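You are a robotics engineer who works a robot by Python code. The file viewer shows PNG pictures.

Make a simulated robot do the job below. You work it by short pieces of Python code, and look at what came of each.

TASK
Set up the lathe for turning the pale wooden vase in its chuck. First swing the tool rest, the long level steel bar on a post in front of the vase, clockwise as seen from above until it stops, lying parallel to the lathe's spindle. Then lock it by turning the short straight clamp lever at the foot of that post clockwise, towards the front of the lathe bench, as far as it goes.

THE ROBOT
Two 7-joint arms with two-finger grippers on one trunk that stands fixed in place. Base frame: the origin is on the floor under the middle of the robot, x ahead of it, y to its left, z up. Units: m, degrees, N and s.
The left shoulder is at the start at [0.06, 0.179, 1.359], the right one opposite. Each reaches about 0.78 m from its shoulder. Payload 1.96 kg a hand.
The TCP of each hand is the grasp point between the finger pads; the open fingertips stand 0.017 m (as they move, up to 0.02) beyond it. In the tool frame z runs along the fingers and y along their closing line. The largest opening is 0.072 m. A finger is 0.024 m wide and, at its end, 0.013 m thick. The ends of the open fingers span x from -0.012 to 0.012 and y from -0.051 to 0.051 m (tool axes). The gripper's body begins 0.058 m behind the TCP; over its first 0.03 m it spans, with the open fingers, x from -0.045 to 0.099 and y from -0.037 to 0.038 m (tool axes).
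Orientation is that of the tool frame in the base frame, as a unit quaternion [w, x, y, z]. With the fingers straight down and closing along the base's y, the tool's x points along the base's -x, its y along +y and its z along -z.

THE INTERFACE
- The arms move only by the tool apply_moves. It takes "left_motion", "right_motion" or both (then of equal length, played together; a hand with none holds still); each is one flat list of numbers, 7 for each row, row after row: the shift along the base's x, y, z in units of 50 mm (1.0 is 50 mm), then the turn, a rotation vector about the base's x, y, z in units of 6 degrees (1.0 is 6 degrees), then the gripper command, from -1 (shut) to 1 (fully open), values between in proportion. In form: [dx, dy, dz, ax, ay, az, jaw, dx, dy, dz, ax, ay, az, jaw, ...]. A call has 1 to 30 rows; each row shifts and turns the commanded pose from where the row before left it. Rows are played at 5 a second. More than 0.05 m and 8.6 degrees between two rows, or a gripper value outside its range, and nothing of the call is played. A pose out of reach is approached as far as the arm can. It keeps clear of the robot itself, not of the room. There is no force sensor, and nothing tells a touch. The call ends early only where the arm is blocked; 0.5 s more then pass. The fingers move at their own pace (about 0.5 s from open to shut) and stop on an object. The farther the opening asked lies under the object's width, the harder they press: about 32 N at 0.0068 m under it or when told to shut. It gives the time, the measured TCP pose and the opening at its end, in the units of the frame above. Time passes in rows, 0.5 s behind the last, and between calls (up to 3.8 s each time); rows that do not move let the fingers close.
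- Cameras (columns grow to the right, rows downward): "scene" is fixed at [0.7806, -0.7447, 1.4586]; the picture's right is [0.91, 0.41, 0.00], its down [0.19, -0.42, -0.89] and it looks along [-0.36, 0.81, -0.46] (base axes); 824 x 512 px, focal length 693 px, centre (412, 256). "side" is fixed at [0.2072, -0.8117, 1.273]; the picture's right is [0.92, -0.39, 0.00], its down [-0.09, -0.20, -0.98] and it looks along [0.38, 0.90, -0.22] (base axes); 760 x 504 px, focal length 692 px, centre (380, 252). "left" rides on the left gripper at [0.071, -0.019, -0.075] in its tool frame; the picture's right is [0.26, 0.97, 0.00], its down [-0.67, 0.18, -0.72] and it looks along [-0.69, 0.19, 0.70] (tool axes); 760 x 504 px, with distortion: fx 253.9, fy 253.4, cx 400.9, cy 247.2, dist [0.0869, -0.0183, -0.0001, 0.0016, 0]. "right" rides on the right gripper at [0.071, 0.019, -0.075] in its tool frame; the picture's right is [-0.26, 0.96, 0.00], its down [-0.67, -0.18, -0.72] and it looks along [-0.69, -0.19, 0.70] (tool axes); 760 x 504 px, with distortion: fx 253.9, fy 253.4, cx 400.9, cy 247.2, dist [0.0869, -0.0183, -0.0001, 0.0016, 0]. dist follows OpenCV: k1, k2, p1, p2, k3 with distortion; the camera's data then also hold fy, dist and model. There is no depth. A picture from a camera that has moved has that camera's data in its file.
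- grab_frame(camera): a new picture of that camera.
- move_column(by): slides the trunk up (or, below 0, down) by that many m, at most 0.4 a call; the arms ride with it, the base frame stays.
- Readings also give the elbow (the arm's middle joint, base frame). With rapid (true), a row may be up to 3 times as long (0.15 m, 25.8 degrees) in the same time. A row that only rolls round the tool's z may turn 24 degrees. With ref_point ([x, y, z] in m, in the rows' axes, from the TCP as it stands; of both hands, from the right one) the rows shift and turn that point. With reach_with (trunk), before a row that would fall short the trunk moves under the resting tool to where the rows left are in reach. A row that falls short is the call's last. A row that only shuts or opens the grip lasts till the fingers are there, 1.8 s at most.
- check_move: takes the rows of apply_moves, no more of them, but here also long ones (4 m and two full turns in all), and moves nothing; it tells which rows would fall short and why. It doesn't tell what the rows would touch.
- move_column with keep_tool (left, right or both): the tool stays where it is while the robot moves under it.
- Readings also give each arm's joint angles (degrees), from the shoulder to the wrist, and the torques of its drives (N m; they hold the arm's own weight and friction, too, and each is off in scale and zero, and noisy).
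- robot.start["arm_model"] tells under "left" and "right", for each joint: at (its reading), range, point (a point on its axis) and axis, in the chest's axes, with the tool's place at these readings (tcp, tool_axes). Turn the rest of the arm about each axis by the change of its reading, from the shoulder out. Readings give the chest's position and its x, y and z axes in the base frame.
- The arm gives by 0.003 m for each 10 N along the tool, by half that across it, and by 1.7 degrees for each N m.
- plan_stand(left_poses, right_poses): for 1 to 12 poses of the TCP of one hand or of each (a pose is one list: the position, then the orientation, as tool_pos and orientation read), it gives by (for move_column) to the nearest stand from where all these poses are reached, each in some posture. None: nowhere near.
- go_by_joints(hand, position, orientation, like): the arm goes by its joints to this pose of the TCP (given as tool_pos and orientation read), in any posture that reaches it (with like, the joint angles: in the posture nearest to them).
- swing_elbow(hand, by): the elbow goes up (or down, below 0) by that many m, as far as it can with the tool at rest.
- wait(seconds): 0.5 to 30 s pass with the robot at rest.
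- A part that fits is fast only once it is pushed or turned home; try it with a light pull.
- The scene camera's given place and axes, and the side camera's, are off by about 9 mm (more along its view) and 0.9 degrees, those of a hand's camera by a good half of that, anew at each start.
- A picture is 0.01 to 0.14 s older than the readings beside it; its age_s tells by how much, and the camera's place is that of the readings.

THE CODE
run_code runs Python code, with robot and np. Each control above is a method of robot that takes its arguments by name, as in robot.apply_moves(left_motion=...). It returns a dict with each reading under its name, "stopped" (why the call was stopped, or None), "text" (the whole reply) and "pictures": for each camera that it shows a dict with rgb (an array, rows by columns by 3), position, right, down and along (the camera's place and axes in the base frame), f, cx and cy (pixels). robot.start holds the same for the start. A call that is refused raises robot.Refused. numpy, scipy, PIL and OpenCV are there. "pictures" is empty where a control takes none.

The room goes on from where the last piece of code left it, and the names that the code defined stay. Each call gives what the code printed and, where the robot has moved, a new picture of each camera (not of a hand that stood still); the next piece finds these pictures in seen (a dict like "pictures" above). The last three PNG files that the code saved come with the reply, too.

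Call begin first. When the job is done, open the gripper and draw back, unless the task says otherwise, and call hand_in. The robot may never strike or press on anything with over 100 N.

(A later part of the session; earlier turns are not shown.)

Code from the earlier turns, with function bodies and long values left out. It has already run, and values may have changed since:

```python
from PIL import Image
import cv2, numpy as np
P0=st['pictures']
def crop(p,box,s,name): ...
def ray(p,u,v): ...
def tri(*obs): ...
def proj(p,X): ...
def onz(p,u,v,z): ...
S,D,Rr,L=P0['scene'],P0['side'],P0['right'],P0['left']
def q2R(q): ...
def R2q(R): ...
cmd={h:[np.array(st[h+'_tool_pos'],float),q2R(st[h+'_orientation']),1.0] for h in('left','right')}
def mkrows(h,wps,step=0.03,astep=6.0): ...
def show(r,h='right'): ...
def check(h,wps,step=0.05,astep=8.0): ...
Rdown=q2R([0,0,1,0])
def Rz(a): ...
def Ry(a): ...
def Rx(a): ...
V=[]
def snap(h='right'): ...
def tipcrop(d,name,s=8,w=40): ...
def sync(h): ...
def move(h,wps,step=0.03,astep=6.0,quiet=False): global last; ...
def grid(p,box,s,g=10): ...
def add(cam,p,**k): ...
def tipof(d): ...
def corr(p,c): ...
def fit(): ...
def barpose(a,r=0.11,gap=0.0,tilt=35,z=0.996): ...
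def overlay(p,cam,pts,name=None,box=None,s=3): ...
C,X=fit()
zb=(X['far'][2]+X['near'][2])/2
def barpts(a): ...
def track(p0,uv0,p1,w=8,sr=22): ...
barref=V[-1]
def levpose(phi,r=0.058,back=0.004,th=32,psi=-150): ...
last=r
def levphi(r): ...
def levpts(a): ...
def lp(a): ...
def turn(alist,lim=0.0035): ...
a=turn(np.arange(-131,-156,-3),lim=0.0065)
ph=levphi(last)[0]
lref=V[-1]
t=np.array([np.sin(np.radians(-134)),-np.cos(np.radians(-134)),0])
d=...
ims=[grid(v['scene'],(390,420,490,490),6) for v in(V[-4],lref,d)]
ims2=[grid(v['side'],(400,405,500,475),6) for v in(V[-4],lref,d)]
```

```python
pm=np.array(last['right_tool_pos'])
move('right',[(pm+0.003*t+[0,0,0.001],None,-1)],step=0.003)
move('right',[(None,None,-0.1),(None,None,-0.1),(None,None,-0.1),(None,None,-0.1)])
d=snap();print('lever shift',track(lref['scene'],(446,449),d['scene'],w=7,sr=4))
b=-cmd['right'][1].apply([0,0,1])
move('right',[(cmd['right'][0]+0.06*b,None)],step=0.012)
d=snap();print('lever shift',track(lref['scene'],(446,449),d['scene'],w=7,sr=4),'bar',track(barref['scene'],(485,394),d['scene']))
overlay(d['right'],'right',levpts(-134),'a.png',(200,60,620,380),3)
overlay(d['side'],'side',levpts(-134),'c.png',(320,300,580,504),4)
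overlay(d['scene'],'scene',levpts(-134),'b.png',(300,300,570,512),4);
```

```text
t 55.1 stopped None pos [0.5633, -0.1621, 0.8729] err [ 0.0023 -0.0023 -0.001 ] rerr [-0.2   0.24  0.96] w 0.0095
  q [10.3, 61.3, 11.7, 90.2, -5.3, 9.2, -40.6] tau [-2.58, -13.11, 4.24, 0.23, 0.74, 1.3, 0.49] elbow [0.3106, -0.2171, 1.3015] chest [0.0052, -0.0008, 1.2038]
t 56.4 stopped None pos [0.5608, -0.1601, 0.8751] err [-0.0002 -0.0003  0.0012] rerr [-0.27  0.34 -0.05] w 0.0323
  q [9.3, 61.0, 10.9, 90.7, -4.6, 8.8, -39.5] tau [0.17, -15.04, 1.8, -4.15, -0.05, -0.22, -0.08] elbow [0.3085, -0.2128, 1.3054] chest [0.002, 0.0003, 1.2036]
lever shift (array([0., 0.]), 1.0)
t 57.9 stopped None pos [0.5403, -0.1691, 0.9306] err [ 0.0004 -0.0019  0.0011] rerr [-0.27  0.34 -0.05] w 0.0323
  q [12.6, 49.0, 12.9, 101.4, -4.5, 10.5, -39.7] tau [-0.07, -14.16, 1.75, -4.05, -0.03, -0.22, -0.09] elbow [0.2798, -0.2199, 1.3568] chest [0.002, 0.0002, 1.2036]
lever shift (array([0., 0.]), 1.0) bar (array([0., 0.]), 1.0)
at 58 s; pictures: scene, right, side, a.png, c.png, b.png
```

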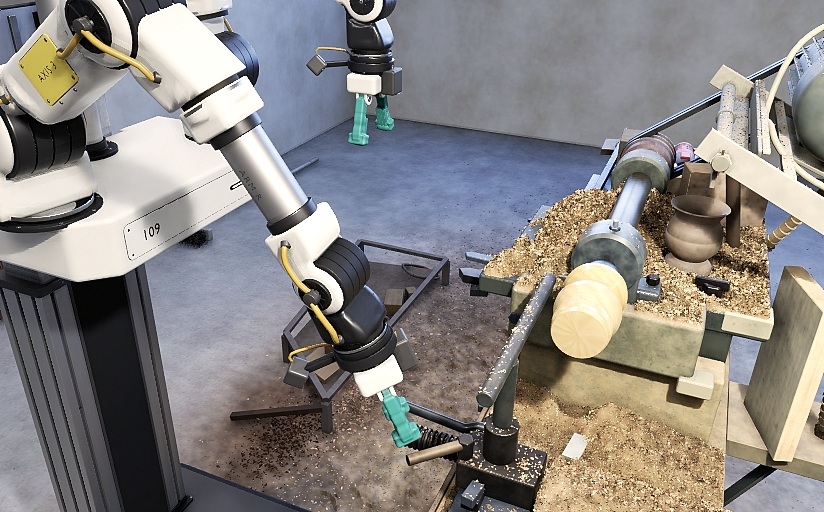

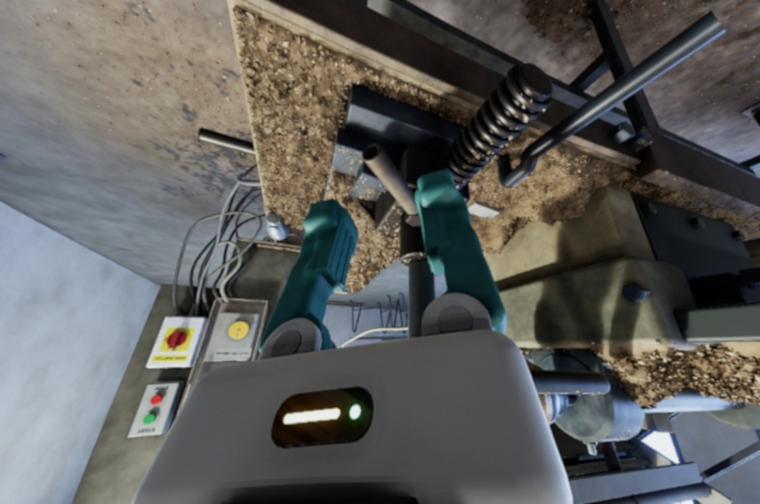

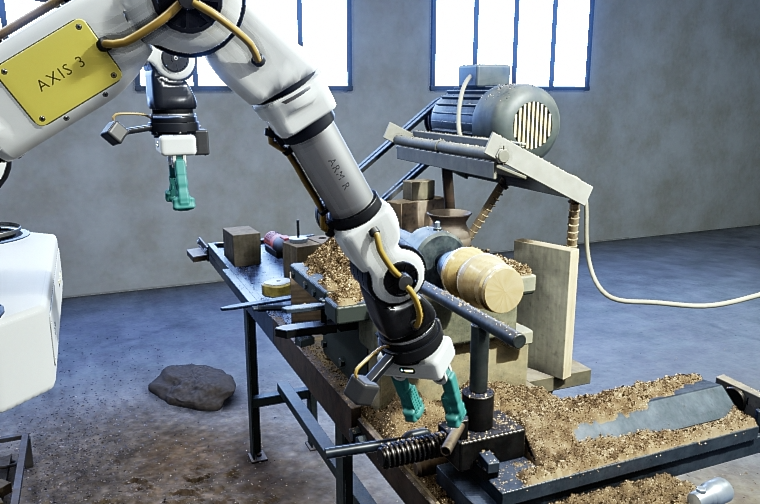

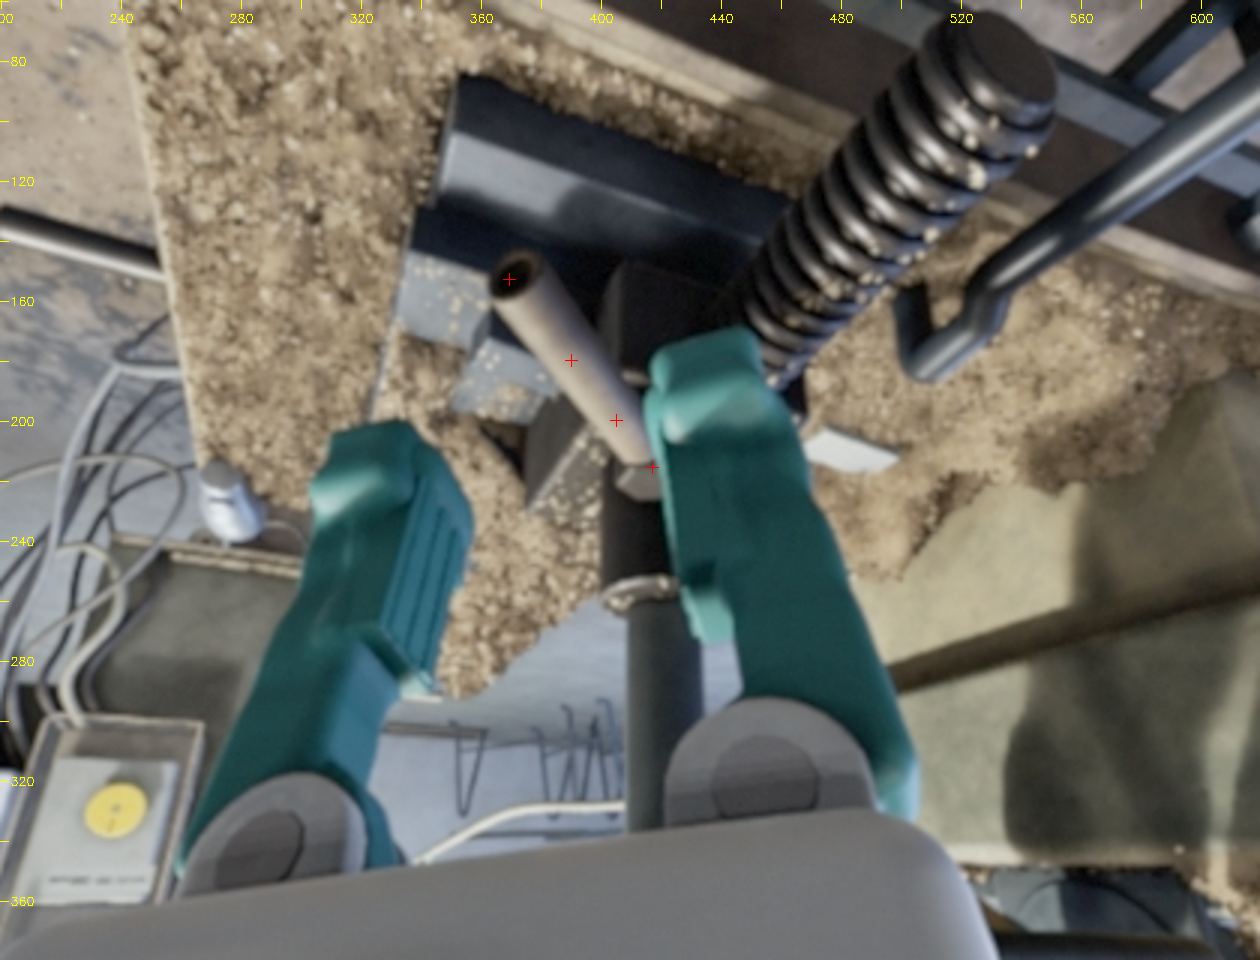

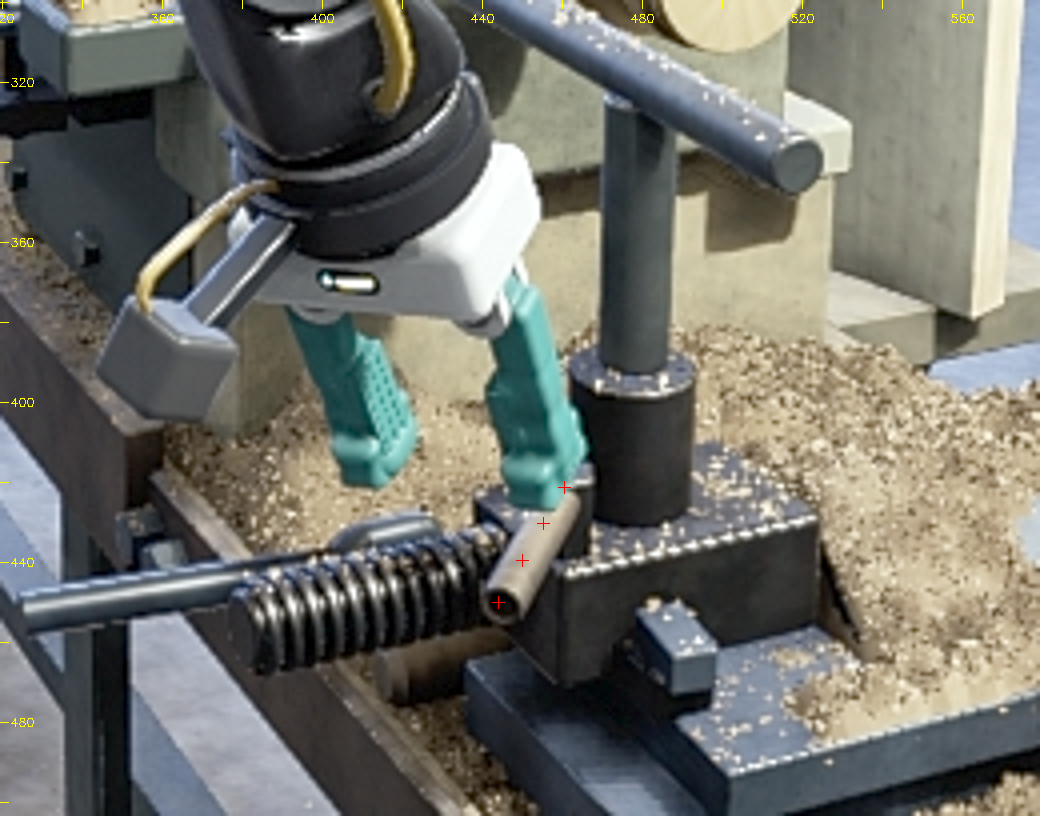

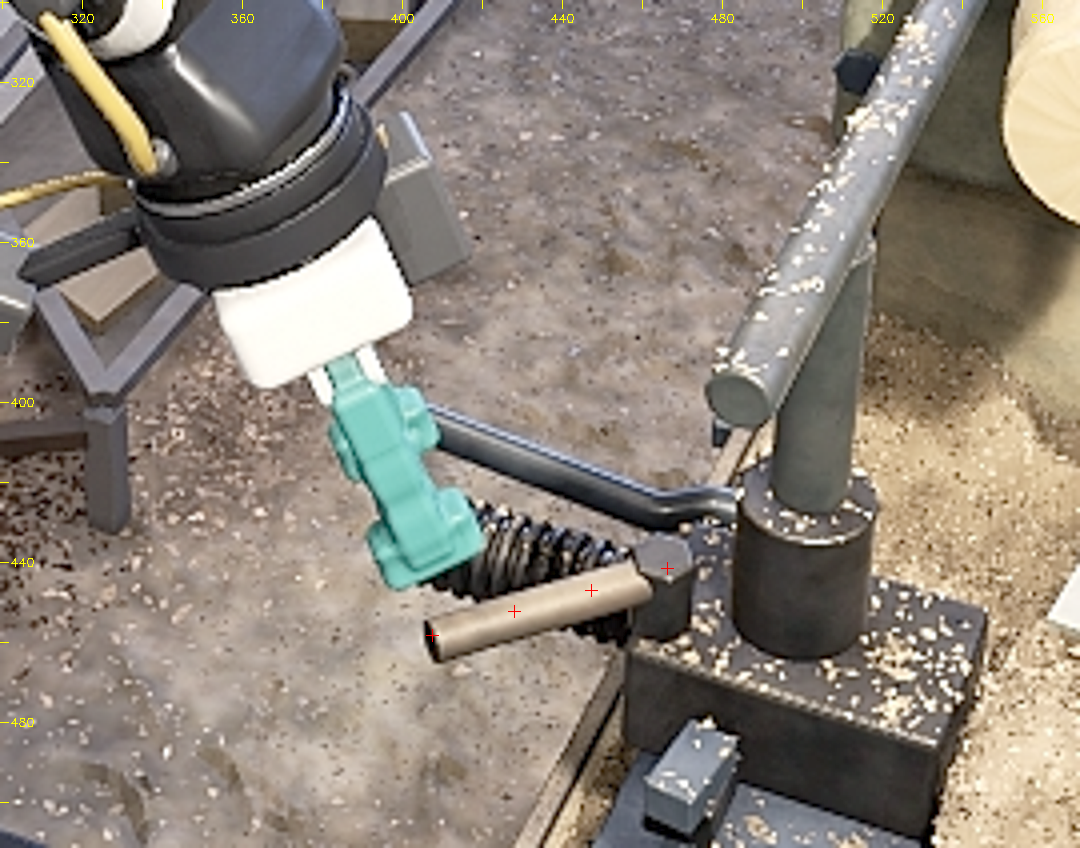

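```python
move('right',[([0.48,-0.21,1.03],None,1),([0.42,-0.28,1.10],Rz(15)*Ry(-15)*Rdown,1)])
last=robot.wait(seconds=2)
d=snap();print('lever shift',track(lref['scene'],(446,449),d['scene'],w=7,sr=4),'bar',track(barref['scene'],(485,394),d['scene']))
Sc,Dc=corr(S,C['scene']),corr(D,C['side'])
f_,n_=onz(Sc,549.5,277.5,zb),onz(Sc,484,398,zb);print('bar heading',np.degrees(np.arctan2(*(f_-n_)[[1,0]])))
sp=X['bolt']-X['vase'];print('spindle heading',np.degrees(np.arctan2(sp[1],sp[0])))
out=[]
for c in('scene','side'):
    a_=P0[c]['rgb'].astype(float);b_=d[c]['rgb'].astype(float);b_*=np.median(a_)/np.median(b_)
    df=cv2.GaussianBlur(np.abs(a_-b_).mean(2),(0,0),1.2)
    out.append(np.clip(df*4,0,255).astype(np.uint8)[:504])
Image.fromarray(np.hstack(out)).save('a.png')
```

```text
t 60.4 stopped None pos [0.4176, -0.2811, 1.0997] err [-0.0024 -0.0011 -0.0003] rerr [0.3  0.09 0.22] w 0.0719
  q [42.0, 9.6, 22.8, 122.9, 8.6, 36.5, -41.6] tau [0.0, -8.26, 0.43, -5.58, 0.05, -0.04, -0.03] elbow [0.1264, -0.2198, 1.466] chest [0.0006, -0.0013, 1.204]
lever shift (array([0., 0.]), 1.0) bar (array([0., 0.]), 1.0)
bar heading 89.71423788312345
spindle heading 89.48123029715266
at 62 s; pictures: scene, right, side, a.png
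```

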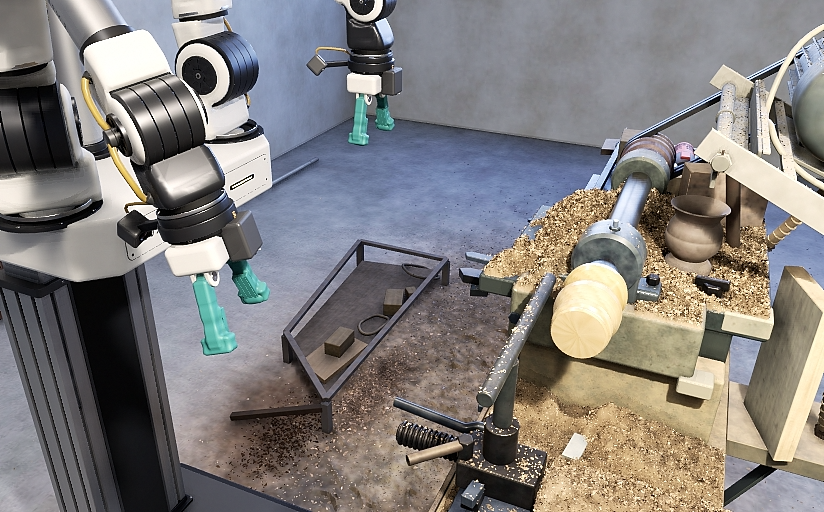

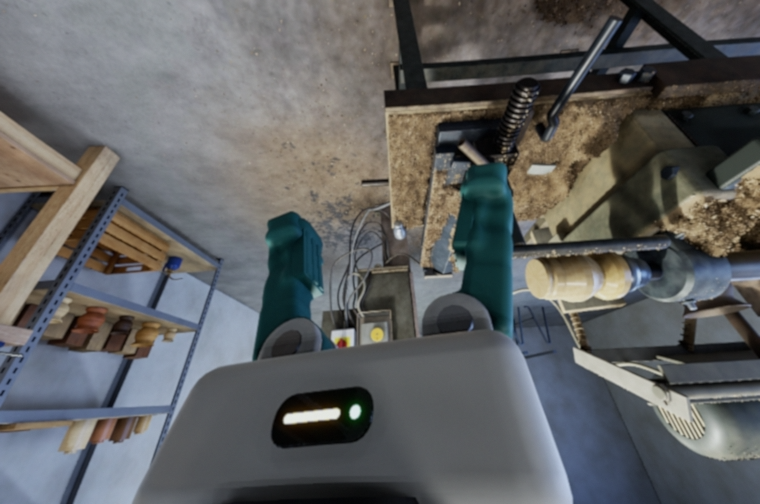

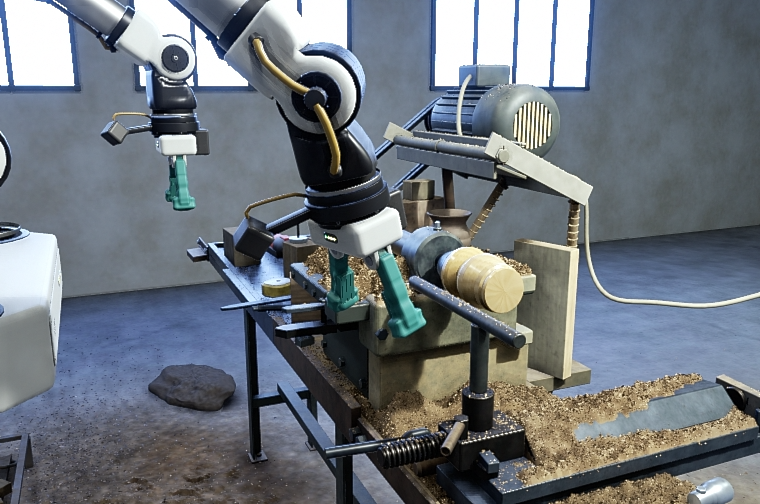

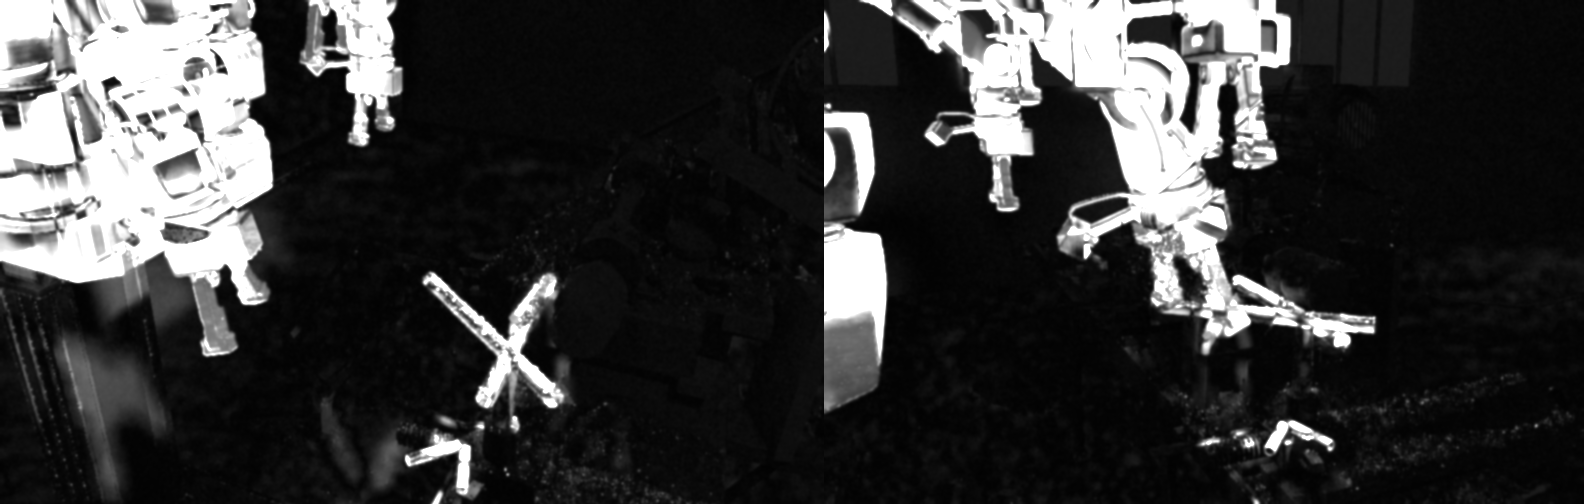

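Request:
hand_in()

```text
Handed in.
```

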